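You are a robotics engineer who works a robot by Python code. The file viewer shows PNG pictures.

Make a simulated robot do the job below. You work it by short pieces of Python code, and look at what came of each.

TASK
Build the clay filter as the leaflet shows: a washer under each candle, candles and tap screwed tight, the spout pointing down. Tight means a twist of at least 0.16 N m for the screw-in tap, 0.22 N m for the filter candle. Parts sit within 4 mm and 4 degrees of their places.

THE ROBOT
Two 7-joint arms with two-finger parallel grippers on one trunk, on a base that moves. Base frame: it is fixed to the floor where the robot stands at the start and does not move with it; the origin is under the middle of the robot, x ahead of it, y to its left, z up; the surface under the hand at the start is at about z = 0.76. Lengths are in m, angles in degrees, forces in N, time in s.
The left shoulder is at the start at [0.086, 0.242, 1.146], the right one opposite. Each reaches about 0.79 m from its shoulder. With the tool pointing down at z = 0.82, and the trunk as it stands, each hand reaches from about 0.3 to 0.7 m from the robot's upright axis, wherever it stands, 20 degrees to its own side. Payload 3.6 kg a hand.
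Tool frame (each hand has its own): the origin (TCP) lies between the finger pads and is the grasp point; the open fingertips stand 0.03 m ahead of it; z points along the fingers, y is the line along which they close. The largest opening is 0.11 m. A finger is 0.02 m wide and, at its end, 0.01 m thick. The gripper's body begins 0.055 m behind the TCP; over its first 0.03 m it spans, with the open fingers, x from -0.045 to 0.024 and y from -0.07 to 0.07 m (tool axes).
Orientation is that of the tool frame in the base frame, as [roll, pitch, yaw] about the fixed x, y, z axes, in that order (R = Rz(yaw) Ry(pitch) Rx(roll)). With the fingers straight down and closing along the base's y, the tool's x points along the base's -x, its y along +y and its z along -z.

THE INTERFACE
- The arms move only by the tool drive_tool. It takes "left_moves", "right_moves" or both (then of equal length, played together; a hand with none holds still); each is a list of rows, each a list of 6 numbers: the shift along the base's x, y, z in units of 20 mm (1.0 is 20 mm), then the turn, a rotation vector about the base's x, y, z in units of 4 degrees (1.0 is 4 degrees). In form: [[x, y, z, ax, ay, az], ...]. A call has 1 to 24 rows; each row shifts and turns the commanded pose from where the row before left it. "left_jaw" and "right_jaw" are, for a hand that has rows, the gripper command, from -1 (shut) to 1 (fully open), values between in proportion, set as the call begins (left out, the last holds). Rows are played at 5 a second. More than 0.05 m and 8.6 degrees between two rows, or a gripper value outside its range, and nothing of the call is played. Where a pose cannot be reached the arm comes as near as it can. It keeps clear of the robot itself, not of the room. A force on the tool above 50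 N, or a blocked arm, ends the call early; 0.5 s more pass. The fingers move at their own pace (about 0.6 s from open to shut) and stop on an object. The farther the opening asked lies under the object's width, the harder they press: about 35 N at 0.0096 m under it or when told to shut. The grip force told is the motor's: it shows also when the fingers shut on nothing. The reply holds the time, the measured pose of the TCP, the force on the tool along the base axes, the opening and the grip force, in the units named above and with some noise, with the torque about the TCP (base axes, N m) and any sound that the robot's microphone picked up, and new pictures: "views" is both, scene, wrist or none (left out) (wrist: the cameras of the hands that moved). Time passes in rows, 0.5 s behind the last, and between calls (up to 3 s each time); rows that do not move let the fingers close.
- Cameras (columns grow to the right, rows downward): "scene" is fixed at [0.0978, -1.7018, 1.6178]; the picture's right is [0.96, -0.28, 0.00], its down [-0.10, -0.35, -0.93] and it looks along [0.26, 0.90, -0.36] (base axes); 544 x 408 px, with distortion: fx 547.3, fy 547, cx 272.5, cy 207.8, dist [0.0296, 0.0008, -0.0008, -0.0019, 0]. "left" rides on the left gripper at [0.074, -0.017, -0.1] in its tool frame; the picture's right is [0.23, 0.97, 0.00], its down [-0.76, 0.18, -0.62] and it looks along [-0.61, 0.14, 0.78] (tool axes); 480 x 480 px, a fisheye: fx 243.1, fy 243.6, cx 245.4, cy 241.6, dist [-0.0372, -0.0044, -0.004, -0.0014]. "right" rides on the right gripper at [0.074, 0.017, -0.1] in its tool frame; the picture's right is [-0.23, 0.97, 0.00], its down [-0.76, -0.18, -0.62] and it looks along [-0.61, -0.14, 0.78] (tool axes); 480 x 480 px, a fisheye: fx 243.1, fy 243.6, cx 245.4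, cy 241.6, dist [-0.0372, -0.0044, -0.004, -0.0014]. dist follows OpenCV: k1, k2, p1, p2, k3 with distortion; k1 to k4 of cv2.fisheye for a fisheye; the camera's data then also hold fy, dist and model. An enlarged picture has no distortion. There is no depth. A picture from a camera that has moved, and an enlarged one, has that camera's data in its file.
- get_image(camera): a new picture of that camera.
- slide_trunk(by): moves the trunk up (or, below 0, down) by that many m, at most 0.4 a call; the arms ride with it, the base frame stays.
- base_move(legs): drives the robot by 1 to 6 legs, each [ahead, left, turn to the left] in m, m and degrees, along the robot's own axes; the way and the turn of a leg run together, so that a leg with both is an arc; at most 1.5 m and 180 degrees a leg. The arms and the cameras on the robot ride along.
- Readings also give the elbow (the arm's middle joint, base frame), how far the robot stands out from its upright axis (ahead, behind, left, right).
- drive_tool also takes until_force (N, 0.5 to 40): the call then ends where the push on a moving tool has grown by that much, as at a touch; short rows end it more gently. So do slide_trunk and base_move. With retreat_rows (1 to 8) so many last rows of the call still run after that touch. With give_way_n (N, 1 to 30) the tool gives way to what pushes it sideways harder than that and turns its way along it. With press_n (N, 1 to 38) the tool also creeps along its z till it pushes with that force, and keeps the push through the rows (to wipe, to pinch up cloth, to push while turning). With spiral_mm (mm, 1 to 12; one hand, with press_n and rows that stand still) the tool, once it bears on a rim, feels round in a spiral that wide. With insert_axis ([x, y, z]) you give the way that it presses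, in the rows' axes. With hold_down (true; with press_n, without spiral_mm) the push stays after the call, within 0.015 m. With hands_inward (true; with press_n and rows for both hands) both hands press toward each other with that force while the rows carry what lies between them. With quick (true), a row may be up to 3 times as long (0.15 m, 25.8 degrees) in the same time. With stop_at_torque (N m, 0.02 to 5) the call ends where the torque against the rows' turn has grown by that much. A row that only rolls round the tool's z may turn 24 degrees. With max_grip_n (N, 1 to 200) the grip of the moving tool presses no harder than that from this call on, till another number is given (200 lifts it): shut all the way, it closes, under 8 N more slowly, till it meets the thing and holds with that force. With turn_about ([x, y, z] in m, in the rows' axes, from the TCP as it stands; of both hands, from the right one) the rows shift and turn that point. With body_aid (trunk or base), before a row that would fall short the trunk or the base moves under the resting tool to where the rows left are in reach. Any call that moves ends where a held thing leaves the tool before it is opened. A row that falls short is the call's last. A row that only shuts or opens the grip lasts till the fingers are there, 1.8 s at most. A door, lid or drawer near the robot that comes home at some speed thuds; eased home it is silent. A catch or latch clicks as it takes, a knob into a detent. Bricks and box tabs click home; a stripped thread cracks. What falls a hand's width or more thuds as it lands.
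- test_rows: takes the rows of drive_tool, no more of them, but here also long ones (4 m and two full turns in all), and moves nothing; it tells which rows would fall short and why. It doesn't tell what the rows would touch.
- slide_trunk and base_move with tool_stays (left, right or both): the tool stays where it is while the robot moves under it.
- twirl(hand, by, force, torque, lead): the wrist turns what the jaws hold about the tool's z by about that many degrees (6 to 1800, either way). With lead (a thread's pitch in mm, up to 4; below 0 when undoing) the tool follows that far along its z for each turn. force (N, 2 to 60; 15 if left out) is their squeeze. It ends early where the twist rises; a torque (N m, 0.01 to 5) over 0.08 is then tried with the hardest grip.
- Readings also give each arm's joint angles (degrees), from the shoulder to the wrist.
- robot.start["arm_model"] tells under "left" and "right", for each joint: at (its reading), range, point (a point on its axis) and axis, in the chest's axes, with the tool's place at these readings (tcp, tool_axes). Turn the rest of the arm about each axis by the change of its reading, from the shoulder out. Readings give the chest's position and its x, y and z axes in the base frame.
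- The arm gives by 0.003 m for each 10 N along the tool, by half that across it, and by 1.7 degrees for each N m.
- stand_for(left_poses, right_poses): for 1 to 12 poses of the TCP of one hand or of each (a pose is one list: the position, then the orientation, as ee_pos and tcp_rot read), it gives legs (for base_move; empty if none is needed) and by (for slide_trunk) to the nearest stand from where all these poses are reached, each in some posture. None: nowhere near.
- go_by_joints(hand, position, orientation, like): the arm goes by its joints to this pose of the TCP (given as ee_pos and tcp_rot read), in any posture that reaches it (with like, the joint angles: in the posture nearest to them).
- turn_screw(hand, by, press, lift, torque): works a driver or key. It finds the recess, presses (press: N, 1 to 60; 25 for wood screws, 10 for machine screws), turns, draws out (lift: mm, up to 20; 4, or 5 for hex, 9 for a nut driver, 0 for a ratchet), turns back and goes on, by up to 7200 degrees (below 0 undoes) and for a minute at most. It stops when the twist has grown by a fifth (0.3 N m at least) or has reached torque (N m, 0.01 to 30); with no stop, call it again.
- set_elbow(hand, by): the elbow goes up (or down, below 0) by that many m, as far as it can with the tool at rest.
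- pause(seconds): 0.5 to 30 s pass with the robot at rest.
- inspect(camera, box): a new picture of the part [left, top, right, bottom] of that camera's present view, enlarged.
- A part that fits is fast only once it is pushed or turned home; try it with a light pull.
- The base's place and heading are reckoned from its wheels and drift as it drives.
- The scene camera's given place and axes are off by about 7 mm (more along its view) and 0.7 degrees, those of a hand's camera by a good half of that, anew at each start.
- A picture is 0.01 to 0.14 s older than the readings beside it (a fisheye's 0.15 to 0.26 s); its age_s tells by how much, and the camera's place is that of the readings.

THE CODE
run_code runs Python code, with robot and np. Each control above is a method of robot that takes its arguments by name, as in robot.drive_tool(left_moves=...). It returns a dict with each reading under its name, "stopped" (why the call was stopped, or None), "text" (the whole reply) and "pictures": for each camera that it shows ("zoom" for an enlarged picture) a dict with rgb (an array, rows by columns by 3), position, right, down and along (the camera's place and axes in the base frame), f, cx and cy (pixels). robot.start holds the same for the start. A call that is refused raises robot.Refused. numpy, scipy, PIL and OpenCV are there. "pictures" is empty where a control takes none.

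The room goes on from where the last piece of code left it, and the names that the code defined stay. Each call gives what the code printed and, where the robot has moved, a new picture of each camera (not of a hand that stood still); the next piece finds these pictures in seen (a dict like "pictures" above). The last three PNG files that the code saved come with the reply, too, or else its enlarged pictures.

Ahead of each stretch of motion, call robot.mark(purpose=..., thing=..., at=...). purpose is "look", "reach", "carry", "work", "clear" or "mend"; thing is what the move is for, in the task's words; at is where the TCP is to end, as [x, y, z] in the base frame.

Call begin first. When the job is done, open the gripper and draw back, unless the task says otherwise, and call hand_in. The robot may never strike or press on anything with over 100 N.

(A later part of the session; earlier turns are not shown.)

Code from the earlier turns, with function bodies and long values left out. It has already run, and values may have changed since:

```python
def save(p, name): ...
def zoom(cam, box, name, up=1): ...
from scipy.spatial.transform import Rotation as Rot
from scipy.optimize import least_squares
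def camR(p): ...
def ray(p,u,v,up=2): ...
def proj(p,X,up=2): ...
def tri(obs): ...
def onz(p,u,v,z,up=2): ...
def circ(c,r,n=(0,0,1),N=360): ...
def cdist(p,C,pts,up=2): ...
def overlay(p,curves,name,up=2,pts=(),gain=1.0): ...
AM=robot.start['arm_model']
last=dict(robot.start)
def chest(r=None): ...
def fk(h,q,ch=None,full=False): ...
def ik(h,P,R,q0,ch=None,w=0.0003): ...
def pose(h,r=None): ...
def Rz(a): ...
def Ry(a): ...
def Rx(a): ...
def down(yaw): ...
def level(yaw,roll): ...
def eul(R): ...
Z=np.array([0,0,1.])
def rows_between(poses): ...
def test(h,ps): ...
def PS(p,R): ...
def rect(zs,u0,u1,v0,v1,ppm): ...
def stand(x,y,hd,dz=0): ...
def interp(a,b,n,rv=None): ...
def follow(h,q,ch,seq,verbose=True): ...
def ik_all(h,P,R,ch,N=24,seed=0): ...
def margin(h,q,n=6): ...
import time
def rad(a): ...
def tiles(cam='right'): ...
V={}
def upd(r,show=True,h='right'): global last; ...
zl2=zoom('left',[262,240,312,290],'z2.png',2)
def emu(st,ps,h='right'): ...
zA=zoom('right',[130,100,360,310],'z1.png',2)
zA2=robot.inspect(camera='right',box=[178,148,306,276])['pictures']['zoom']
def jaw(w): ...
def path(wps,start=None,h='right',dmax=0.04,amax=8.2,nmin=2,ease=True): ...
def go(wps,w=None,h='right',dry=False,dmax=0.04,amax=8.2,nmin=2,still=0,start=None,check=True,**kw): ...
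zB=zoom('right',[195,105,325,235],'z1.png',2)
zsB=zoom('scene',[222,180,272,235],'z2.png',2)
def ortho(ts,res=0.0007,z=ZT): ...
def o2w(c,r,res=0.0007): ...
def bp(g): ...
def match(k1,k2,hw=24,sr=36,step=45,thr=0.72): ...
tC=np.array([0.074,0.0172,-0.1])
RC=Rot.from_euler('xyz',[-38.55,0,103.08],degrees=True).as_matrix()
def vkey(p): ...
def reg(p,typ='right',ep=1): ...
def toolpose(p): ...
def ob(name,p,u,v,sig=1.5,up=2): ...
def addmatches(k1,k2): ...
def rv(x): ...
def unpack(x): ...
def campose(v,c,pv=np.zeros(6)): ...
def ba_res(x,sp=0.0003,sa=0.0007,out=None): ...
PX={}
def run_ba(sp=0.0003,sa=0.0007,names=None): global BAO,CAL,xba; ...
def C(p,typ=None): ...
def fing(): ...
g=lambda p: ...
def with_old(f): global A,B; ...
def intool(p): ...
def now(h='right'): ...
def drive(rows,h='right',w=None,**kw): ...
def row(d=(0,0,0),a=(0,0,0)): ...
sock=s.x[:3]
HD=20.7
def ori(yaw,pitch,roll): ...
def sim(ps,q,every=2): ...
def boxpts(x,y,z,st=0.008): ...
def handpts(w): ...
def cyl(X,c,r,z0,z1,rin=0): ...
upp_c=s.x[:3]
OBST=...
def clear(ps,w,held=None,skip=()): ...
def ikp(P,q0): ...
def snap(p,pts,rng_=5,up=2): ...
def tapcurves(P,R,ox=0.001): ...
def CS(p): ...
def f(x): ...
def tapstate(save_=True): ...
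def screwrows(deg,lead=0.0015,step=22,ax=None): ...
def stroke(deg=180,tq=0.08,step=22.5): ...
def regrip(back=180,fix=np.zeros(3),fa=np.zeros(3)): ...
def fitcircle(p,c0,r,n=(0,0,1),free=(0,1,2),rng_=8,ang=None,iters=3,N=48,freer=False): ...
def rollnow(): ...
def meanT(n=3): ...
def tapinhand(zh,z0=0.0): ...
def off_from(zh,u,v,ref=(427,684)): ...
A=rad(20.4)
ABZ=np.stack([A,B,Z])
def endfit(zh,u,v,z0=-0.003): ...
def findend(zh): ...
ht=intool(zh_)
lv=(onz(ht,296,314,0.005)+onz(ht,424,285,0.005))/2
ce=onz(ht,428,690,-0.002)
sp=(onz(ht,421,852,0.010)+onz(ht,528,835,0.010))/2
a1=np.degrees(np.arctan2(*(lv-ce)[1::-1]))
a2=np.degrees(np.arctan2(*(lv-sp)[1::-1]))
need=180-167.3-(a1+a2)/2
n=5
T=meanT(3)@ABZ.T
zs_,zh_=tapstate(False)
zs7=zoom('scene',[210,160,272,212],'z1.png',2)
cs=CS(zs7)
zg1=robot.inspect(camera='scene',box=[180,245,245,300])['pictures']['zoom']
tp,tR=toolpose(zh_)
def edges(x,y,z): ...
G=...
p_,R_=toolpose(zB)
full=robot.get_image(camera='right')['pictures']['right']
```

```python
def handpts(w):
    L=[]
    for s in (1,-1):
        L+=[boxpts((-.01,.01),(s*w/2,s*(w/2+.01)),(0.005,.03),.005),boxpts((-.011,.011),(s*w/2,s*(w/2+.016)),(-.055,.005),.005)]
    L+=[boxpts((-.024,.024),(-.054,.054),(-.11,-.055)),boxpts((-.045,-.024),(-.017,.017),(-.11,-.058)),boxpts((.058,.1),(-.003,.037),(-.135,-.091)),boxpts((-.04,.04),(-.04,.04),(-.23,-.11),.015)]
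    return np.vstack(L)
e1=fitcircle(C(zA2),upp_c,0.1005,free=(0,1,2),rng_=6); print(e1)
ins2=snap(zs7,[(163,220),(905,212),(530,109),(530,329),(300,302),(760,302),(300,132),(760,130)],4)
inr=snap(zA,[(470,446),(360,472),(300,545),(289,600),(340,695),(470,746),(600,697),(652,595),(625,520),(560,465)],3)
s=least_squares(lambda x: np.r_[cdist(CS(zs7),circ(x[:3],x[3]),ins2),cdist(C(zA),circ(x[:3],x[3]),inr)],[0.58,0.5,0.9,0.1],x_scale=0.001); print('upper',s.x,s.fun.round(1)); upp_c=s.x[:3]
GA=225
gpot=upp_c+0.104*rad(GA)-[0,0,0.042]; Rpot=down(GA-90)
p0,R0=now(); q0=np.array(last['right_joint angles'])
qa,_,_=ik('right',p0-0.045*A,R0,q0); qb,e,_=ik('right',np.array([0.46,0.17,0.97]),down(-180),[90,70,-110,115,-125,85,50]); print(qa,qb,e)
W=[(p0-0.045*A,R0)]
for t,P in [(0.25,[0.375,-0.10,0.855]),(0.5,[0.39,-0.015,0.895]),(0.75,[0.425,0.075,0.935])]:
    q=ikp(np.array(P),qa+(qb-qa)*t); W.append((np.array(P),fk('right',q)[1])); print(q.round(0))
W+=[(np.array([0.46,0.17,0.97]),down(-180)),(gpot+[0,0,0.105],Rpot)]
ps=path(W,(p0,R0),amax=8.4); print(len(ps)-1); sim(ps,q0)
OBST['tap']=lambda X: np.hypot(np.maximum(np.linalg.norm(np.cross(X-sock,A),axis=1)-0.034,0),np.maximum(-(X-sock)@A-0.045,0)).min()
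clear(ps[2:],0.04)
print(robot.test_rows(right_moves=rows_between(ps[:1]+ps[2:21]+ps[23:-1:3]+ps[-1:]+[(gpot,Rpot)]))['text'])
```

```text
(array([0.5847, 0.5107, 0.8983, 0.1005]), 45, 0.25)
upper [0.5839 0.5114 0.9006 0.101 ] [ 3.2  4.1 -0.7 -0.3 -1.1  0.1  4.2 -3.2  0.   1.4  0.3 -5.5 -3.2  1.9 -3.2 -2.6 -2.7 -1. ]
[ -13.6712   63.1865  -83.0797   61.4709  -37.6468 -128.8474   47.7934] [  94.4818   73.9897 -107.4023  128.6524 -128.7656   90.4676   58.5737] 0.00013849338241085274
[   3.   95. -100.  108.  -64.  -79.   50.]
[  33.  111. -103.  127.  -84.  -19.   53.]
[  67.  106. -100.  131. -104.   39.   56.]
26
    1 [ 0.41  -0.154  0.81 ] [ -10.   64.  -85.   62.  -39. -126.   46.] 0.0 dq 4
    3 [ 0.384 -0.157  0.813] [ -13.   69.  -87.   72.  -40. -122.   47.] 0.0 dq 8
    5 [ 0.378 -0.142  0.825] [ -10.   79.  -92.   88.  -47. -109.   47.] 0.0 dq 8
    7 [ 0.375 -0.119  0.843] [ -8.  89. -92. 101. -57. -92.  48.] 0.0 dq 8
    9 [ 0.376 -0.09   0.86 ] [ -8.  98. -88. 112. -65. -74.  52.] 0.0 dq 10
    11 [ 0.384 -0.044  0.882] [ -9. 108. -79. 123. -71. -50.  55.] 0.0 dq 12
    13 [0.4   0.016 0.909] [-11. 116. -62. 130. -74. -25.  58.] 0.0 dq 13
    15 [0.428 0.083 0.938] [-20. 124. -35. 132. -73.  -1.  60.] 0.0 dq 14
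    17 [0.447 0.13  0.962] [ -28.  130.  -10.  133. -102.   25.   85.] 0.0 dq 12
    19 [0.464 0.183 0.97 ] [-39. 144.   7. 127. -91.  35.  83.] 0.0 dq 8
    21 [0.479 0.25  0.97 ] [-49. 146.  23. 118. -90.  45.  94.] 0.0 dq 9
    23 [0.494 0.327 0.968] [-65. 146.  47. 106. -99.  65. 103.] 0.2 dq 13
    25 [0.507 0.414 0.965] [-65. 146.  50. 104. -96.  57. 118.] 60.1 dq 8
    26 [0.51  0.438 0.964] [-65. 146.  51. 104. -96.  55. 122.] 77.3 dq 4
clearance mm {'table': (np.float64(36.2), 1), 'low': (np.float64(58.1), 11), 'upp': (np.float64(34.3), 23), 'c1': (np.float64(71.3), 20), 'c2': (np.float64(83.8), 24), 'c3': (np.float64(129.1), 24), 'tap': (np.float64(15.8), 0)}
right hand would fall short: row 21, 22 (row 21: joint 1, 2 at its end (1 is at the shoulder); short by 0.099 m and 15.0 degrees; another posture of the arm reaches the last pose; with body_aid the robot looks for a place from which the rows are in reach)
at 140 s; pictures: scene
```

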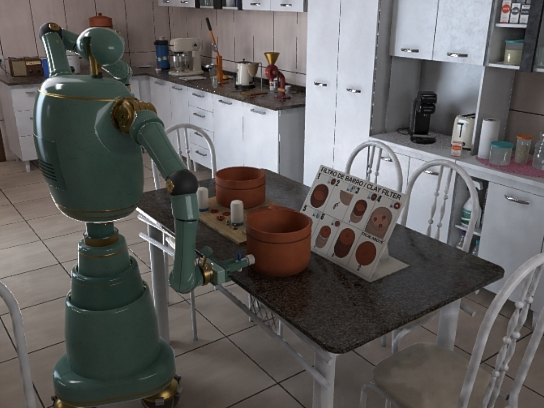

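```python
qt,e,_=ik('right',gpot+[0,0,0.105],Rpot,[100,22,-110,85,-105,85,110]); print(qt,e)
for nm,pts in {'a':[(0.25,[0.41,-0.10,0.88]),(0.5,[0.46,0.03,0.965]),(0.75,[0.51,0.22,0.985])],'b':[(0.25,[0.41,-0.06,0.85]),(0.5,[0.45,0.08,0.90]),(0.75,[0.51,0.22,0.965])]}.items():
    W=[(p0-0.045*A,R0)]
    for t,P in pts:
        q=ikp(np.array(P),qa+(qt-qa)*t); W.append((np.array(P),fk('right',q)[1])); print(q.round(0))
    W+=[(gpot+[0,0,0.105],Rpot)]
    ps=path(W,(p0,R0),amax=8.4); print(nm,len(ps)-1); sim(ps,q0); clear(ps[2:],0.04)
    pp=ps if len(ps)<=24 else ps[:20]+ps[21:-1:3]+ps[-1:]
    print(robot.test_rows(right_moves=rows_between(pp+[(gpot,Rpot)]))['text'])
```

```text
[  98.3225   20.8724 -111.9018   81.5933 -107.8208   82.6184  109.5739] 3.7175984382008065e-05
[   6.   96. -100.  108.  -61.  -85.   63.]
[ 42. 114. -99. 131. -76. -28.  79.]
[ 78.  85. -97. 120. -87.  34.  94.]
a 25
    1 [ 0.409 -0.154  0.81 ] [ -10.   64.  -85.   62.  -39. -126.   46.] 0.0 dq 4
    3 [ 0.392 -0.158  0.814] [ -13.   68.  -86.   70.  -40. -123.   50.] 0.0 dq 7
    5 [ 0.396 -0.144  0.831] [ -10.   78.  -89.   85.  -45. -112.   53.] 0.0 dq 7
    7 [ 0.403 -0.122  0.857] [ -9.  88. -89.  99. -53. -99.  57.] 0.0 dq 7
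    9 [ 0.411 -0.097  0.883] [ -8.  97. -87. 109. -60. -86.  65.] 0.0 dq 7
    11 [ 0.428 -0.054  0.921] [ -7. 107. -81. 120. -64. -73.  75.] 0.0 dq 7
    13 [0.451 0.005 0.957] [ -6. 115. -71. 129. -66. -58.  87.] 0.0 dq 7
    15 [0.474 0.069 0.972] [ -7. 118. -55. 132. -69. -38.  95.] 0.0 dq 12
    17 [0.499 0.146 0.982] [-17. 117. -28. 128. -84. -14. 114.] 0.0 dq 15
    19 [0.51  0.224 0.985] [-42. 108.  15. 120. -62.  17.  86.] 0.0 dq 26
    21 [0.51  0.301 0.982] [-47. 145.  14. 116. -53.   8. 106.] 0.0 dq 16
    23 [0.51  0.379 0.974] [-65. 146.  47. 103. -93.  50. 123.] 9.5 dq 22
    25 [0.51  0.438 0.964] [-65. 146.  51. 104. -96.  55. 122.] 77.3 dq 1
clearance mm {'table': (np.float64(36.0), 1), 'low': (np.float64(30.3), 9), 'upp': (np.float64(36.4), 23), 'c1': (np.float64(75.1), 19), 'c2': (np.float64(83.8), 23), 'c3': (np.float64(129.1), 23), 'tap': (np.float64(0.0), 4)}
every row is in reach
[  7.  89. -98. 106. -61. -84.  63.]
[  40.   99. -100.  124.  -75.  -26.   79.]
[ 77.  83. -99. 117. -87.  34.  94.]
b 25
    1 [ 0.409 -0.154  0.81 ] [ -10.   64.  -85.   62.  -39. -126.   46.] 0.0 dq 4
    3 [ 0.392 -0.156  0.812] [ -12.   68.  -86.   69.  -40. -123.   51.] 0.0 dq 6
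    5 [ 0.395 -0.134  0.821] [  -9.   75.  -89.   83.  -46. -113.   54.] 0.0 dq 7
    7 [ 0.402 -0.101  0.834] [  -6.   82.  -90.   95.  -53. -100.   57.] 0.0 dq 7
    9 [ 0.409 -0.065  0.848] [ -3.  89. -88. 105. -60. -86.  62.] 0.0 dq 7
    11 [ 0.419 -0.023  0.863] [ -1.  95. -84. 114. -66. -69.  68.] 0.0 dq 9
    13 [0.434 0.031 0.882] [  3.  99. -77. 121. -70. -49.  74.] 0.0 dq 10
    15 [0.454 0.089 0.904] [  7. 100. -67. 125. -72. -28.  81.] 0.0 dq 11
    17 [0.489 0.153 0.943] [  17.   96.  -53.  125. -102.    9.  108.] 0.0 dq 37
    19 [0.51  0.223 0.965] [ 31.  80. -47. 118. -97.  44.  95.] 0.0 dq 16
    21 [0.51  0.297 0.965] [  53.   61.  -59.  114. -127.   77.  105.] 0.0 dq 15
    23 [0.51  0.375 0.964] [  70.   40.  -73.  100. -138.   98.  103.] 0.0 dq 10
    25 [0.51  0.438 0.964] [  79.   23.  -82.   82. -140.  108.   97.] 0.0 dq 7
clearance mm {'table': (np.float64(32.2), 2), 'low': (np.float64(16.7), 13), 'upp': (np.float64(33.9), 22), 'c1': (np.float64(56.9), 18), 'c2': (np.float64(83.8), 23), 'c3': (np.float64(129.1), 23), 'tap': (np.float64(0.0), 4)}
right hand would fall short: row 21, 22, 23 (row 21: joint 1, 2 at its end (1 is at the shoulder); short by 0.044 m and 9.0 degrees; another posture of the arm reaches the last pose; with body_aid the robot looks for a place from which the rows are in reach)
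at 140 s; pictures: scene
```

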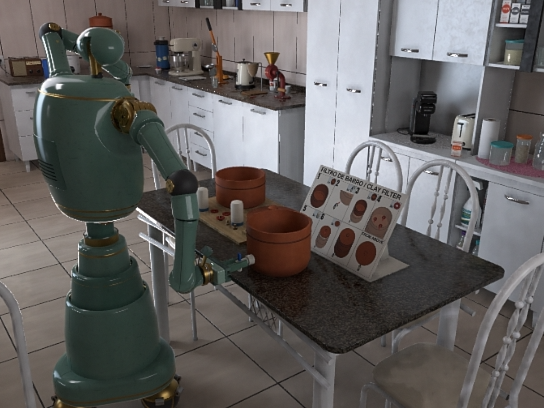

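```python
for P,pitch,zt in [([0.35,-0.15,0.93],60,0.105),([0.36,-0.12,1.0],45,0.105),([0.38,-0.1,1.02],40,0.125),([0.42,-0.08,1.05],30,0.125)]:
    W=[(p0-0.05*A,R0),(np.array(P),ori(HD+15,pitch,185))]
    ps=path(W,(p0,R0)); q=q0.copy()
    for P_,R_ in ps[1:]: q,e,_=ik('right',P_,R_,q)
    qt,e2,_=ik('right',gpot+[0,0,zt],Rpot,[100,22,-110,85,-105,85,110])
    js=[fk('right',q+(qt-q)*t) for t in np.linspace(0,1,21)]
    print(P,len(ps)-1,q.round(0),round(e,1)); clear(ps[3:],0.04); clear(js,0.04)
    X=np.array([j[0] for j in js]); d=X[-1]-X[0]; d/=np.linalg.norm(d); print('  min z',X[:,2].min(),'dev',np.linalg.norm(np.cross(X-X[0],d),axis=1).max()); print(X[::4].round(2).tolist())
```

```text
[0.35, -0.15, 0.93] 7 [ -18.  102.  -94.  105.  -63. -106.   32.] 0.0
clearance mm {'table': (np.float64(48.8), 0), 'low': (np.float64(91.1), 0), 'upp': (np.float64(551.1), 4), 'c1': (np.float64(382.1), 0), 'c2': (np.float64(538.1), 4), 'c3': (np.float64(604.0), 4), 'tap': (np.float64(29.9), 0)}
clearance mm {'table': (np.float64(0.0), 5), 'low': (np.float64(44.6), 7), 'upp': (np.float64(-3.9), 18), 'c1': (np.float64(-23.8), 14), 'c2': (np.float64(46.2), 16), 'c3': (np.float64(106.1), 17), 'tap': (np.float64(6.1), 6)}
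  min z 0.7138436569522723 dev 0.23539578120423255
[[0.35, -0.15, 0.93], [0.37, -0.06, 0.79], [0.4, 0.11, 0.72], [0.43, 0.27, 0.73], [0.47, 0.38, 0.82], [0.51, 0.44, 0.96]]
[0.36, -0.12, 1.0] 9 [-24. 125. -91. 126. -69. -90.  27.] 0.0
clearance mm {'table': (np.float64(44.0), 0), 'low': (np.float64(86.1), 0), 'upp': (np.float64(527.9), 6), 'c1': (np.float64(369.2), 6), 'c2': (np.float64(519.6), 6), 'c3': (np.float64(584.6), 6), 'tap': (np.float64(24.9), 0)}
clearance mm {'table': (np.float64(0.0), 7), 'low': (np.float64(45.4), 9), 'upp': (np.float64(-3.3), 19), 'c1': (np.float64(-18.5), 15), 'c2': (np.float64(54.9), 18), 'c3': (np.float64(116.4), 18), 'tap': (np.float64(16.1), 7)}
  min z 0.7408719267523344 dev 0.24554879930233534
[[0.36, -0.12, 1.0], [0.35, -0.09, 0.86], [0.36, 0.05, 0.76], [0.41, 0.21, 0.75], [0.46, 0.35, 0.82], [0.51, 0.44, 0.96]]
[0.38, -0.1, 1.02] 11 [-23. 135. -88. 131. -72. -79.  28.] 0.0
clearance mm {'table': (np.float64(39.0), 0), 'low': (np.float64(73.1), 5), 'upp': (np.float64(507.0), 8), 'c1': (np.float64(351.8), 8), 'c2': (np.float64(504.2), 8), 'c3': (np.float64(569.4), 8), 'tap': (np.float64(18.6), 2)}
clearance mm {'table': (np.float64(0.0), 8), 'low': (np.float64(26.8), 9), 'upp': (np.float64(1.1), 18), 'c1': (np.float64(-13.0), 14), 'c2': (np.float64(61.2), 18), 'c3': (np.float64(123.2), 18), 'tap': (np.float64(24.8), 8)}
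  min z 0.7628029885475862 dev 0.24259402656582923
[[0.38, -0.1, 1.02], [0.36, -0.09, 0.89], [0.38, 0.03, 0.79], [0.42, 0.2, 0.77], [0.47, 0.34, 0.84], [0.51, 0.44, 0.98]]
[0.42, -0.08, 1.05] 12 [   3.  146.  -81.  133. -102.  -35.   39.] 0.0
clearance mm {'table': (np.float64(38.3), 0), 'low': (np.float64(53.7), 6), 'upp': (np.float64(485.0), 9), 'c1': (np.float64(336.1), 9), 'c2': (np.float64(494.1), 9), 'c3': (np.float64(560.0), 9), 'tap': (np.float64(14.2), 2)}
clearance mm {'table': (np.float64(12.9), 11), 'low': (np.float64(-33.8), 9), 'upp': (np.float64(-0.3), 18), 'c1': (np.float64(-22.5), 14), 'c2': (np.float64(85.4), 19), 'c3': (np.float64(140.3), 20), 'tap': (np.float64(45.4), 6)}
  min z 0.8148083252545517 dev 0.20867679874626624
[[0.42, -0.08, 1.05], [0.44, -0.08, 0.94], [0.46, 0.02, 0.84], [0.5, 0.18, 0.82], [0.52, 0.33, 0.87], [0.51, 0.44, 0.98]]
at 140 s; pictures: none, as the robot has not moved
```

```python
for Pe,zt in [([0.42,0.08,1.0],0.115),([0.42,0.12,1.04],0.115),([0.45,0.17,1.04],0.115),([0.40,0.1,1.08],0.115)]:
    qb,e,_=ik('right',np.array(Pe),down(-180),[90,100,-110,130,-125,85,50])
    W=[(p0-0.055*A,R0)]
    for t,P in [(0.25,[0.365,-0.11,0.87]),(0.5,[0.38,-0.03,0.92])]:
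        q=ikp(np.array(P),qa+(qb-qa)*t); W.append((np.array(P),fk('right',q)[1]))
    W+=[(np.array(Pe),down(-180))]
    ps=path(W,(p0,R0)); q=q0.copy()
    for P_,R_ in ps[1:]: q,e,_=ik('right',P_,R_,q)
    qt,e2,_=ik('right',gpot+[0,0,zt],Rpot,[110,22,-115,85,-95,85,110])
    js=[fk('right',q+(qt-q)*t) for t in np.linspace(0,1,21)]
    print(Pe,len(ps)-1,q.round(0),round(e,1),robot.test_rows(right_moves=rows_between(ps)[:24])['text']); clear(ps[3:],0.04); clear(js,0.04)
    X=np.array([j[0] for j in js]); d=X[-1]-X[0]; d/=np.linalg.norm(d); print('  min z',X[:,2].min(),'dev',np.linalg.norm(np.cross(X-X[0],d),axis=1).max()); print(X[::4].round(2).tolist())
```

```text
[0.42, 0.08, 1.0] 18 [-17. 141. -22. 141. -95.  26.  72.] 0.0 right hand would fall short: row 17 (row 17: joint 2, 4 at its end (1 is at the shoulder); short by 0.024 m and 6.0 degrees; another posture of the arm reaches the last pose; with body_aid the robot looks for a place from which the rows are in reach)
clearance mm {'table': (np.float64(41.1), 0), 'low': (np.float64(88.7), 0), 'upp': (np.float64(329.3), 15), 'c1': (np.float64(183.1), 15), 'c2': (np.float64(331.3), 15), 'c3': (np.float64(397.3), 15), 'tap': (np.float64(27.3), 0)}
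clearance mm {'table': (np.float64(83.7), 12), 'low': (np.float64(12.9), 9), 'upp': (np.float64(7.8), 18), 'c1': (np.float64(-5.6), 12), 'c2': (np.float64(57.4), 18), 'c3': (np.float64(117.0), 18), 'tap': (np.float64(125.9), 9)}
  min z 0.8780216108022736 dev 0.11361839708300973
[[0.42, 0.08, 1.0], [0.47, 0.04, 0.98], [0.48, 0.1, 0.91], [0.48, 0.23, 0.88], [0.48, 0.36, 0.9], [0.51, 0.44, 0.97]]
[0.42, 0.12, 1.04] 18 [-12. 141. -11. 142. 115. -39. -94.] 0.0 right hand would fall short: row 16, 17 (row 16: joint 4 at its end (1 is at the shoulder); short by 0.032 m and 6.0 degrees; another posture of the arm reaches the last pose; with body_aid the robot looks for a place from which the rows are in reach)
clearance mm {'table': (np.float64(41.1), 0), 'low': (np.float64(86.8), 8), 'upp': (np.float64(305.1), 15), 'c1': (np.float64(185.1), 15), 'c2': (np.float64(309.6), 15), 'c3': (np.float64(372.2), 15), 'tap': (np.float64(27.2), 0)}
clearance mm {'table': (np.float64(165.8), 19), 'low': (np.float64(98.3), 9), 'upp': (np.float64(26.7), 19), 'c1': (np.float64(78.3), 14), 'c2': (np.float64(63.1), 18), 'c3': (np.float64(87.2), 18), 'tap': (np.float64(213.7), 9)}
  min z 0.9601827547908746 dev 0.15347440017941943
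[[0.42, 0.12, 1.04], [0.55, 0.13, 1.07], [0.58, 0.2, 1.07], [0.52, 0.34, 1.05], [0.43, 0.43, 0.99], [0.51, 0.44, 0.97]]
[0.45, 0.17, 1.04] 20 [-22. 145.   1. 133. -77.  40.  65.] 0.0 right hand would fall short: row 18 (row 18: joint 2, 4 at its end (1 is at the shoulder); short by 0.028 m and 4.0 degrees; another posture of the arm reaches the last pose; with body_aid the robot looks for a place from which the rows are in reach)
clearance mm {'table': (np.float64(41.0), 0), 'low': (np.float64(85.7), 8), 'upp': (np.float64(252.1), 17), 'c1': (np.float64(153.9), 16), 'c2': (np.float64(267.8), 17), 'c3': (np.float64(330.2), 17), 'tap': (np.float64(27.1), 0)}
clearance mm {'table': (np.float64(123.8), 14), 'low': (np.float64(39.7), 10), 'upp': (np.float64(8.3), 18), 'c1': (np.float64(18.7), 13), 'c2': (np.float64(61.3), 18), 'c3': (np.float64(116.1), 18), 'tap': (np.float64(156.5), 10)}
  min z 0.9161391761290753 dev 0.11934343839520255
[[0.45, 0.17, 1.04], [0.52, 0.08, 1.05], [0.53, 0.1, 0.97], [0.51, 0.23, 0.92], [0.48, 0.37, 0.92], [0.51, 0.44, 0.97]]
[0.4, 0.1, 1.08] 19 [  1. 146. -19. 143. -68.  42.  46.] 7.4 right hand would fall short: row 16, 17, 18, 19 (row 16: joint 4 at its end (1 is at the shoulder); short by 0.008 m and 1.0 degrees; the last pose is in reach with the trunk moved by 0.05 m; with body_aid the robot looks for a place from which the rows are in reach)
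clearance mm {'table': (np.float64(41.0), 0), 'low': (np.float64(87.2), 8), 'upp': (np.float64(345.2), 16), 'c1': (np.float64(219.7), 14), 'c2': (np.float64(346.8), 16), 'c3': (np.float64(406.2), 16), 'tap': (np.float64(27.0), 0)}
clearance mm {'table': (np.float64(141.9), 15), 'low': (np.float64(65.9), 10), 'upp': (np.float64(15.1), 18), 'c1': (np.float64(45.8), 13), 'c2': (np.float64(69.0), 18), 'c3': (np.float64(121.3), 18), 'tap': (np.float64(183.2), 9)}
  min z 0.9343285712149778 dev 0.09872849807836163
[[0.41, 0.1, 1.08], [0.46, 0.08, 1.06], [0.49, 0.13, 0.99], [0.49, 0.25, 0.94], [0.48, 0.36, 0.94], [0.51, 0.44, 0.97]]
at 140 s; pictures: scene
```

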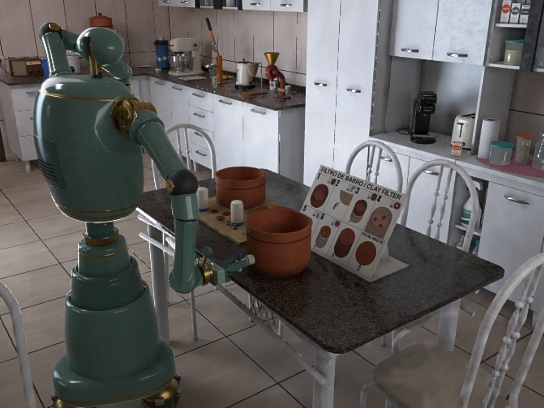

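```python
m_=AM['right']; AX=np.array(m_['axis'],float); AX/=np.linalg.norm(AX,axis=1)[:,None]; PT=np.array(m_['point']); RG=np.array(m_['range'])
KX=[np.array([[0,-a[2],a[1]],[a[2],0,-a[0]],[-a[1],a[0],0]]) for a in AX]
def fkj(q,ch):
    R=ch[1].copy(); t=ch[0].copy(); ax=[];pt=[]
    for i in range(7):
        ax.append(R@AX[i]); pt.append(R@PT[i]+t); th=np.radians(q[i]-m_['at'][i])
        Ri=np.eye(3)+np.sin(th)*KX[i]+(1-np.cos(th))*KX[i]@KX[i]; t=R@(PT[i]-Ri@PT[i])+t; R=R@Ri
    P=R@m_['tcp']+t; ax=np.array(ax)
    return P,R@np.array(m_['tool_axes']).T,np.vstack([np.cross(ax,P-np.array(pt)).T,ax.T])
def fastsim(ps,q):
    ch=chest(); Q=[np.array(q,float)]; E=0
    for P,R in ps[1:]:
        q=Q[-1].copy()
        for g in (0.35,0.5,1,1):
            p,r,J=fkj(q,ch); D=R@r.T; e=np.r_[P-p,0.5*np.array([D[2,1]-D[1,2],D[0,2]-D[2,0],D[1,0]-D[0,1]])]
            q=np.clip(q+g*np.degrees(J.T@np.linalg.solve(J@J.T+1e-5*np.eye(6),e)),RG[:,0],RG[:,1])
        E=max(E,np.linalg.norm(e[:3])); Q.append(q)
    return np.array(Q),E
Hs=handpts(0.04)[::12]
def mkW(x,Rg,pg,qt):
    W=[(p0-0.055*A,R0)]
    for i,t in enumerate((0.25,0.5,0.75)):
        W.append((base_P[i]+x[i,:3]*0.03,rv(x[i,3:]*0.2)@base_R[i]))
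    return W+[(pg+[0,0,0.105],Rg)]
best={}
for GA_,sg in ((225,-90),(205,90)):
    pg=upp_c+0.104*rad(GA_)-[0,0,0.042]; Rg=down(GA_+sg)
    qt,e,_=ik('right',pg+[0,0,0.105],Rg,[100,22,-110,85,-105,85,110 if sg<0 else -50])
    base_P=[np.array(P) for P in ([0.385,-0.07,0.85],[0.44,0.08,0.90],[0.50,0.22,0.965])]
    base_R=[fk('right',ikp(P,qa+(qt-qa)*t))[1] for P,t in zip(base_P,(0.25,0.5,0.75))]
    def cost(x):
        ps=path(mkW(x,Rg,pg,qt),(p0,R0),amax=8.4,dmax=0.046); Q,E=fastsim(ps,q0)
        X=np.vstack([P+Hs@R.T for P,R in ps[3:]]); cl=min(OBST[k](X) for k in ('table','low','upp','c1','c2')); ct=OBST['tap'](X)
        return max(0,len(ps)-24)*8+np.abs(np.diff(Q,axis=0)).max()+E*2000+max(0,0.03-cl)*2000+max(0,0.015-ct)*2000+max(0,Q[:,1].max()-92)*0.5+abs(Q[-1,2]+105)*0.1
    rng=np.random.default_rng(1); x=np.zeros((3,6)); c=cost(x); t0=time.time()
    while time.time()-t0<20:
        y=x+rng.normal(size=(3,6))*0.4*(rng.random((3,6))<0.4); cy=cost(y)
        if cy<c: x,c=y,cy
    W=mkW(x,Rg,pg,qt); ps=path(W,(p0,R0),amax=8.4,dmax=0.046); Q,E=fastsim(ps,q0); best[GA_]=(W,pg,Rg)
    print(GA_,c,len(ps)-1); print(Q[::3].round(0),Q[-1].round(0)); clear(ps[3:],0.04)
    print(robot.test_rows(right_moves=rows_between(ps+[(pg,Rg)])[:24])['text'])
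```

```text
225 36.586112231899605 24
[[  -6.   66.  -86.   63.  -41. -122.   43.]
 [ -16.   66.  -85.   69.  -39. -128.   53.]
 [ -13.   75.  -91.   91.  -48. -117.   55.]
 [  -6.   84.  -94.  109.  -62.  -97.   58.]
 [   3.   94.  -85.  119.  -76.  -63.   69.]
 [  14.   98.  -67.  125.  -83.  -18.   81.]
 [  28.   80.  -45.  116.  -93.   45.   86.]
 [  58.   52.  -61.  108. -133.   89.  100.]
 [  77.   23.  -80.   82. -143.  110.   96.]] [  77.   23.  -80.   82. -143.  110.   96.]
clearance mm {'table': (np.float64(45.4), 0), 'low': (np.float64(16.8), 12), 'upp': (np.float64(33.7), 20), 'c1': (np.float64(56.7), 16), 'c2': (np.float64(83.8), 21), 'c3': (np.float64(129.1), 21), 'tap': (np.float64(38.0), 0)}
every row is in reach
205 21.297490347528115 23
[[  -6.   66.  -86.   63.  -41. -122.   43.]
 [ -11.   71.  -91.   76.  -41. -121.   39.]
 [   1.   90.  -96.  114.  -54.  -84.    6.]
 [  11.   95.  -81.  123.  -66.  -40.   -5.]
 [  22.   94.  -64.  122.  -74.    2.  -21.]
 [  37.   81.  -52.  115.  -88.   47.  -39.]
 [  59.   59.  -62.  109. -119.   80.  -41.]
 [  77.   33.  -79.   93. -133.   99.  -51.]] [  82.   18.  -87.   79. -135.  104.  -58.]
clearance mm {'table': (np.float64(42.0), 0), 'low': (np.float64(56.0), 7), 'upp': (np.float64(36.4), 19), 'c1': (np.float64(76.8), 13), 'c2': (np.float64(70.1), 20), 'c3': (np.float64(93.7), 20), 'tap': (np.float64(14.4), 2)}
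every row is in reach
at 140 s; pictures: scene
```

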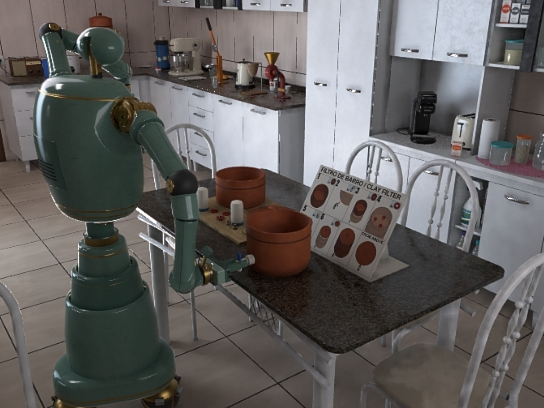

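```python
W,gpot,Rpot=best[205]; GA=205
ps=path(W,(p0,R0),amax=8.4,dmax=0.046)
print([ (ABZ@(p-p0)).round(3) for p,_ in ps[:5]])
robot.mark(purpose='clear',thing='screw-in tap',at=ps[2][0].tolist())
r=drive([row()]+rows_between(ps[:3]),w=0.04)
zs_tap,zh_tap=tapstate()
robot.mark(purpose='reach',thing='upper pot of the clay filter',at=gpot.tolist())
rw=rows_between(ps[2:]); t=robot.test_rows(right_moves=rw)['text']; print(t); assert 'every row' in t
r=drive(rw)
V['abovepot']=dict(t=tiles(),r=dict(last))
zP=zoom('right',[150,60,400,280],'z3.png',2)
tp,tR=toolpose(zP); print(tp-gpot,np.degrees(Rot.from_matrix(tR@Rpot.T).as_rotvec()))
```

```text
[array([0., 0., 0.]), array([-0.029, -0.001,  0.   ]), array([-0.056,  0.001,  0.   ]), array([-0.056,  0.015,  0.005]), array([-0.049,  0.041,  0.014])]
t 141.3 stopped: None | pos [0.3794, -0.1653, 0.8107] rot [138.1, -87.0, 62.7] F [0.5, 0.5, 0.0] T [-0.02, 0.01, -0.02] w 0.0397 g 0.1 
   q [-13.6, 64.9, -86.4, 64.2, -35.4, -130.2, 48.3] chest [0.0344, 0.2978, 1.2462]
   * right joints allow a turn about the tool's z of [130.0, -250.0]
tcp-sock [-99.995   -0.6607   1.3881] [-101.7777   -1.0326    0.7929] z [ 0.9992  0.0042 -0.0402] roll 178.0 F [0.6429 0.2944 0.    ] T [-0.0153  0.0163 -0.02  ]
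every row is in reach
t 146.0 stopped: None | pos [0.4899, 0.4666, 0.9648] rot [179.7, 0.1, 114.9] F [0.0, 0.6, -0.9] T [0.0, -0.03, -0.04] w 0.0397 g 0.1 
   q [84.9, 18.6, -90.9, 80.2, -131.2, 101.4, -55.0] chest [0.0348, 0.298, 1.2493]
   * right joints allow a turn about the tool's z of [240.0, -120.0]
[ 0.0004 -0.0022  0.1067] [-0.1323 -0.3077 -0.1392]
at 146 s; pictures: scene, right, z1.png, z2.png, z3.png
```

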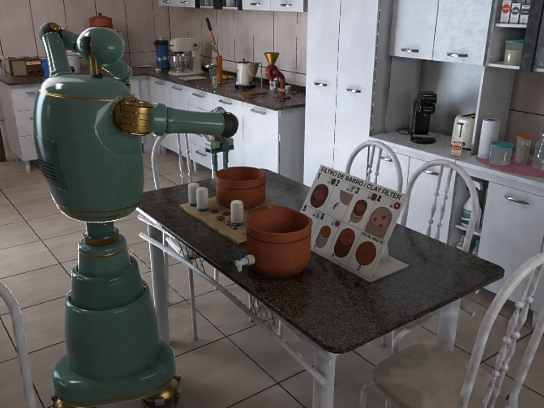

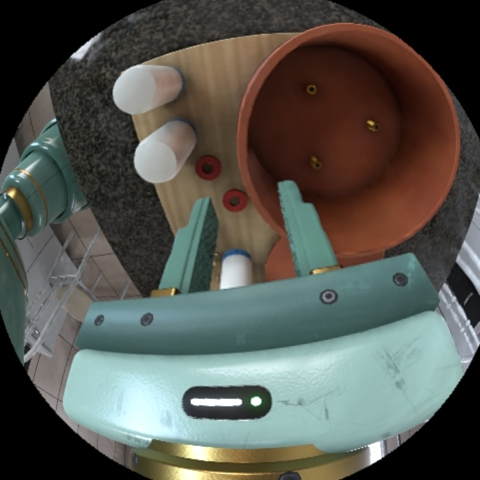

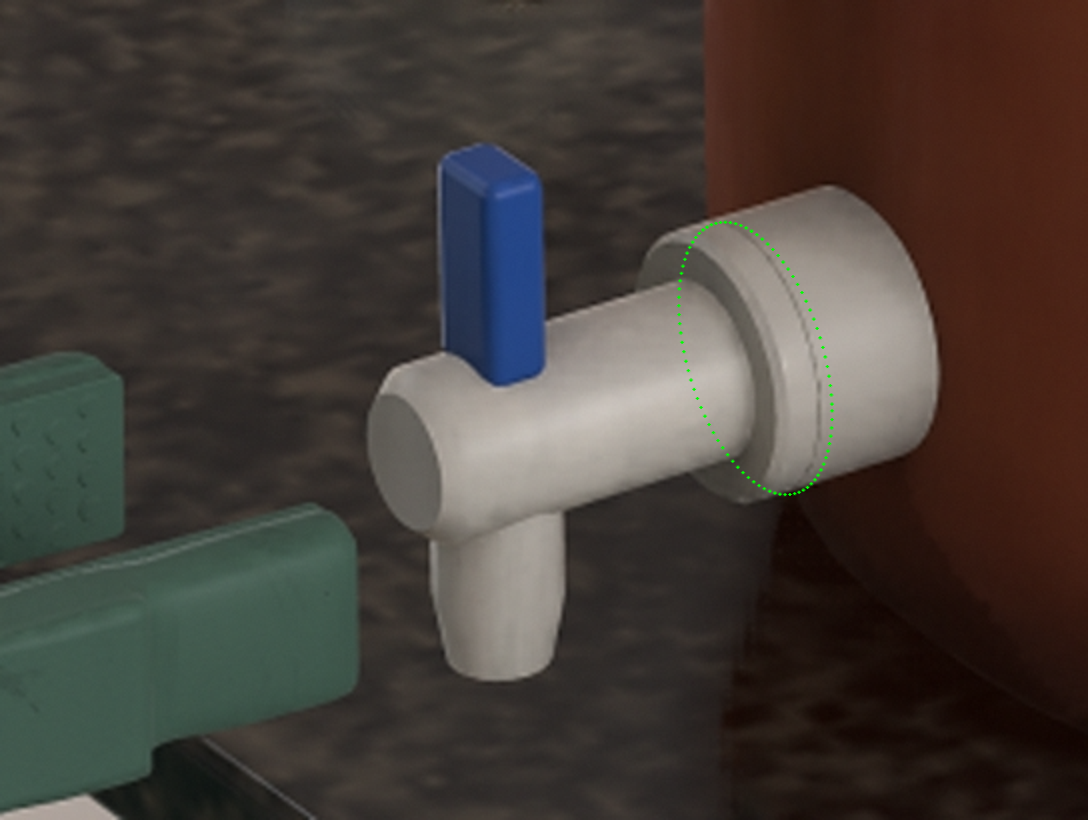

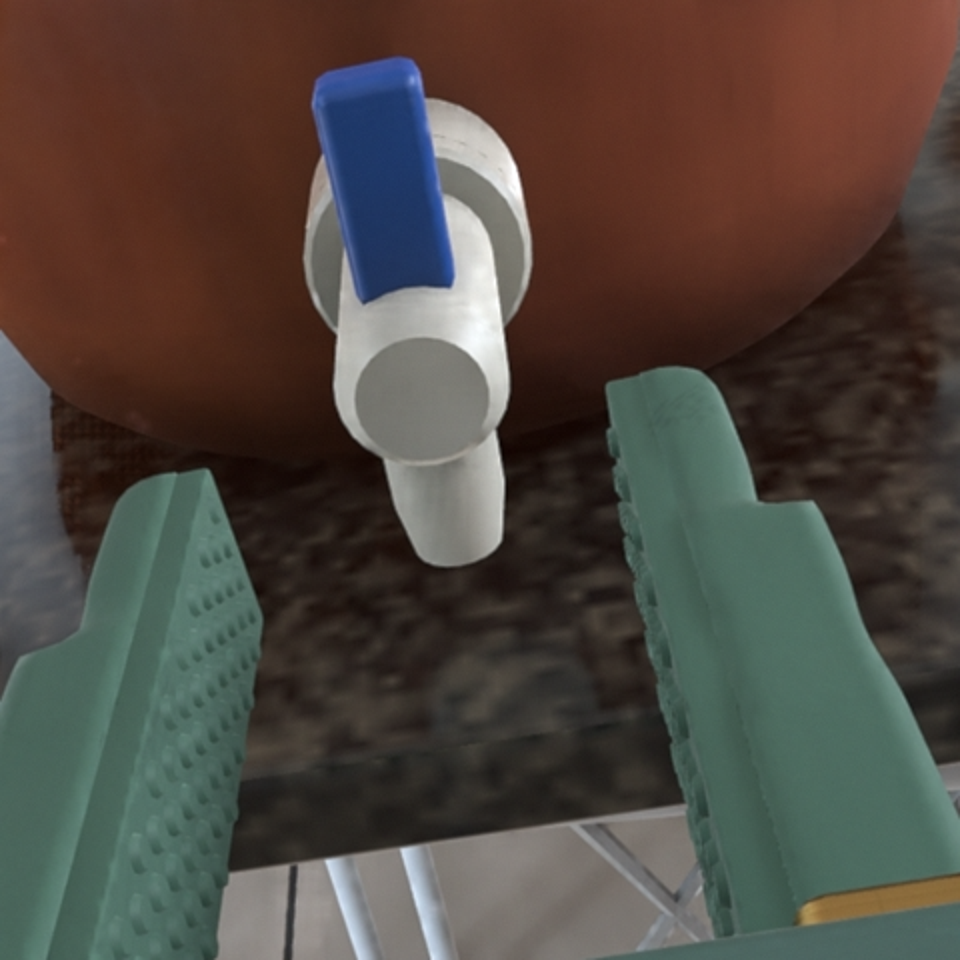

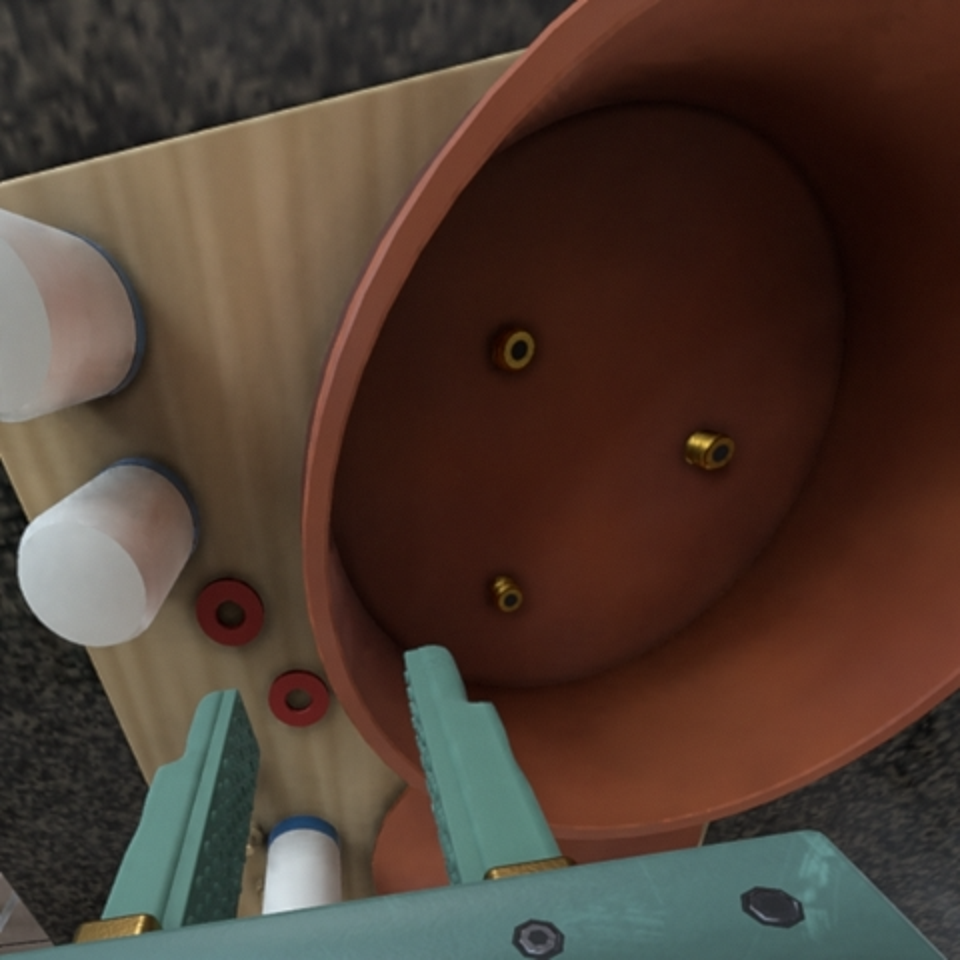

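```python
reg(zP)
for k,p,u,v,sg in [('st0',zP,720,453,1.5),('st1',zP,520,350,1.5),('st2',zP,511,600,1.5),('st1',zA,540,489,1.5),('st2',zA,396,501,1.5),('wA',zP,229,614,1.5),('wB',zP,299,700,1.5),('c2',zP,84,591,4)]: ob(k,p,u,v,sg)
run_ba(0.0008,0.002,['st0','st1','st2','wA','wB','c1','c2','c3','pegW'])
full=robot.get_image(camera='right')['pictures']['right']
e=fitcircle(C(zP),upp_c,0.1005,free=(0,1),rng_=6,freer=True); print(e)
stc=(PX['st0']+PX['st1']+PX['st2'])/3; print('stud centre',stc,[(np.linalg.norm(PX[k]-stc).round(4),np.degrees(np.arctan2(*(PX[k]-stc)[1::-1])).round(1)) for k in ('st0','st1','st2')])
overlay(C(zP),[circ(e[0][:3],e[0][3]),circ(e[0][:3],0.1075)],'z1.png')
def vispose(p):
    c=C(p); m=CAL['right']; R=camR(c)@(RC@rv(m[3:])).T; return c['position']-R@(tC+RC@m[:3]),R
vp,vR=vispose(zP); print(vp,tp,eul(vR))
upp_c=np.array([*(e[0][:2]+stc[:2])/2,0.9006]); gpot=upp_c+0.1042*rad(GA)-[0,0,0.041]
assert np.linalg.norm((gpot-vp)[:2])<0.006
r=go([(gpot+[0,0,0.07],Rpot),(gpot,Rpot)],start=(vp,vR),dmax=0.025)
zP2=zoom('right',[190,150,370,320],'z2.png',2)
zsP=zoom('scene',[198,155,240,205],'z3.png',2)
```

```text
cost 44.696480985777676 1704
mount dt(tool) [-2.2869 -1.8652  1.5917] drot [-0.0567 -0.2545  0.0959] odo [0.0037 0.0008] 1.0312344027947564 zt 0.7614034310539747 fin [-0.5137  0.6499 -0.327 ]
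pv [[-0.    0.01  0.01 -0.09 -0.06 -0.04]
 [ 0.18  0.18  0.47 -0.31  0.   -0.31]
 [ 0.32  0.29  0.16  0.78 -0.78 -0.04]
 [-0.18 -0.09 -0.21 -0.49  1.    0.01]
 [-0.3  -0.4  -1.69 -0.42  0.22  0.87]
 [ 0.11  0.94  0.54  0.25  0.47 -0.39]
 [-0.05  0.45 -0.09 -1.6   0.52  2.42]
 [-0.33 -0.83  0.58  0.58  0.64 -0.62]
 [-0.13 -0.33 -0.1  -0.58  0.31 -0.08]]
finger res [0.5 1.  0.8 0.5 1.  0.5 0.8 0.5 0.7 0.3 0.2]
pegW [0.4598 0.3201 0.7922] [0.2 0.2 0.4 0.3]
wA [0.4515 0.4167 0.7771] [0.1 0.4 0.4 0.3 0.5 0.4]
wB [0.4941 0.3751 0.777 ] [0.2 0.4 0.4 0.6 0.5 0.3]
c1 [0.5179 0.2651 0.8644] [1.2 1.2 0.3 0.9 1.1]
c2 [0.4092 0.4518 0.8658] [0.3 0.4 0.1 0.2]
c3 [0.3837 0.5196 0.866 ] [0.2 0.4 0.5]
st0 [0.6315 0.5299 0.8062] [1.4 0.2 0.4]
st1 [0.5434 0.5439 0.806 ] [0.1 0.2]
st2 [0.5766 0.4596 0.8043] [0.2 0.3]
(array([0.583 , 0.5111, 0.9006, 0.1005]), 24, 0.35)
stud centre [0.5838 0.5111 0.8055] [(np.float64(0.0512), np.float64(21.5)), (np.float64(0.052), np.float64(140.9)), (np.float64(0.052), np.float64(-98.0))]
[0.4899 0.4648 0.9652] [0.49   0.4652 0.9653] [179.8071   0.2726 114.8557]
t 147.6 stopped: None | pos [0.4896, 0.4668, 0.8582] rot [179.9, -0.2, 114.9] F [0.8, 0.8, -0.7] T [0.01, 0.0, 0.04] w 0.0397 g 0.1 
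   q [73.9, 14.5, -92.8, 69.0, -133.3, 89.3, -54.8] chest [0.0347, 0.2982, 1.2493]
   * right joints allow a turn about the tool's z of [240.0, -120.0]
at 148 s; pictures: scene, right, z1.png, z2.png, z3.png
```

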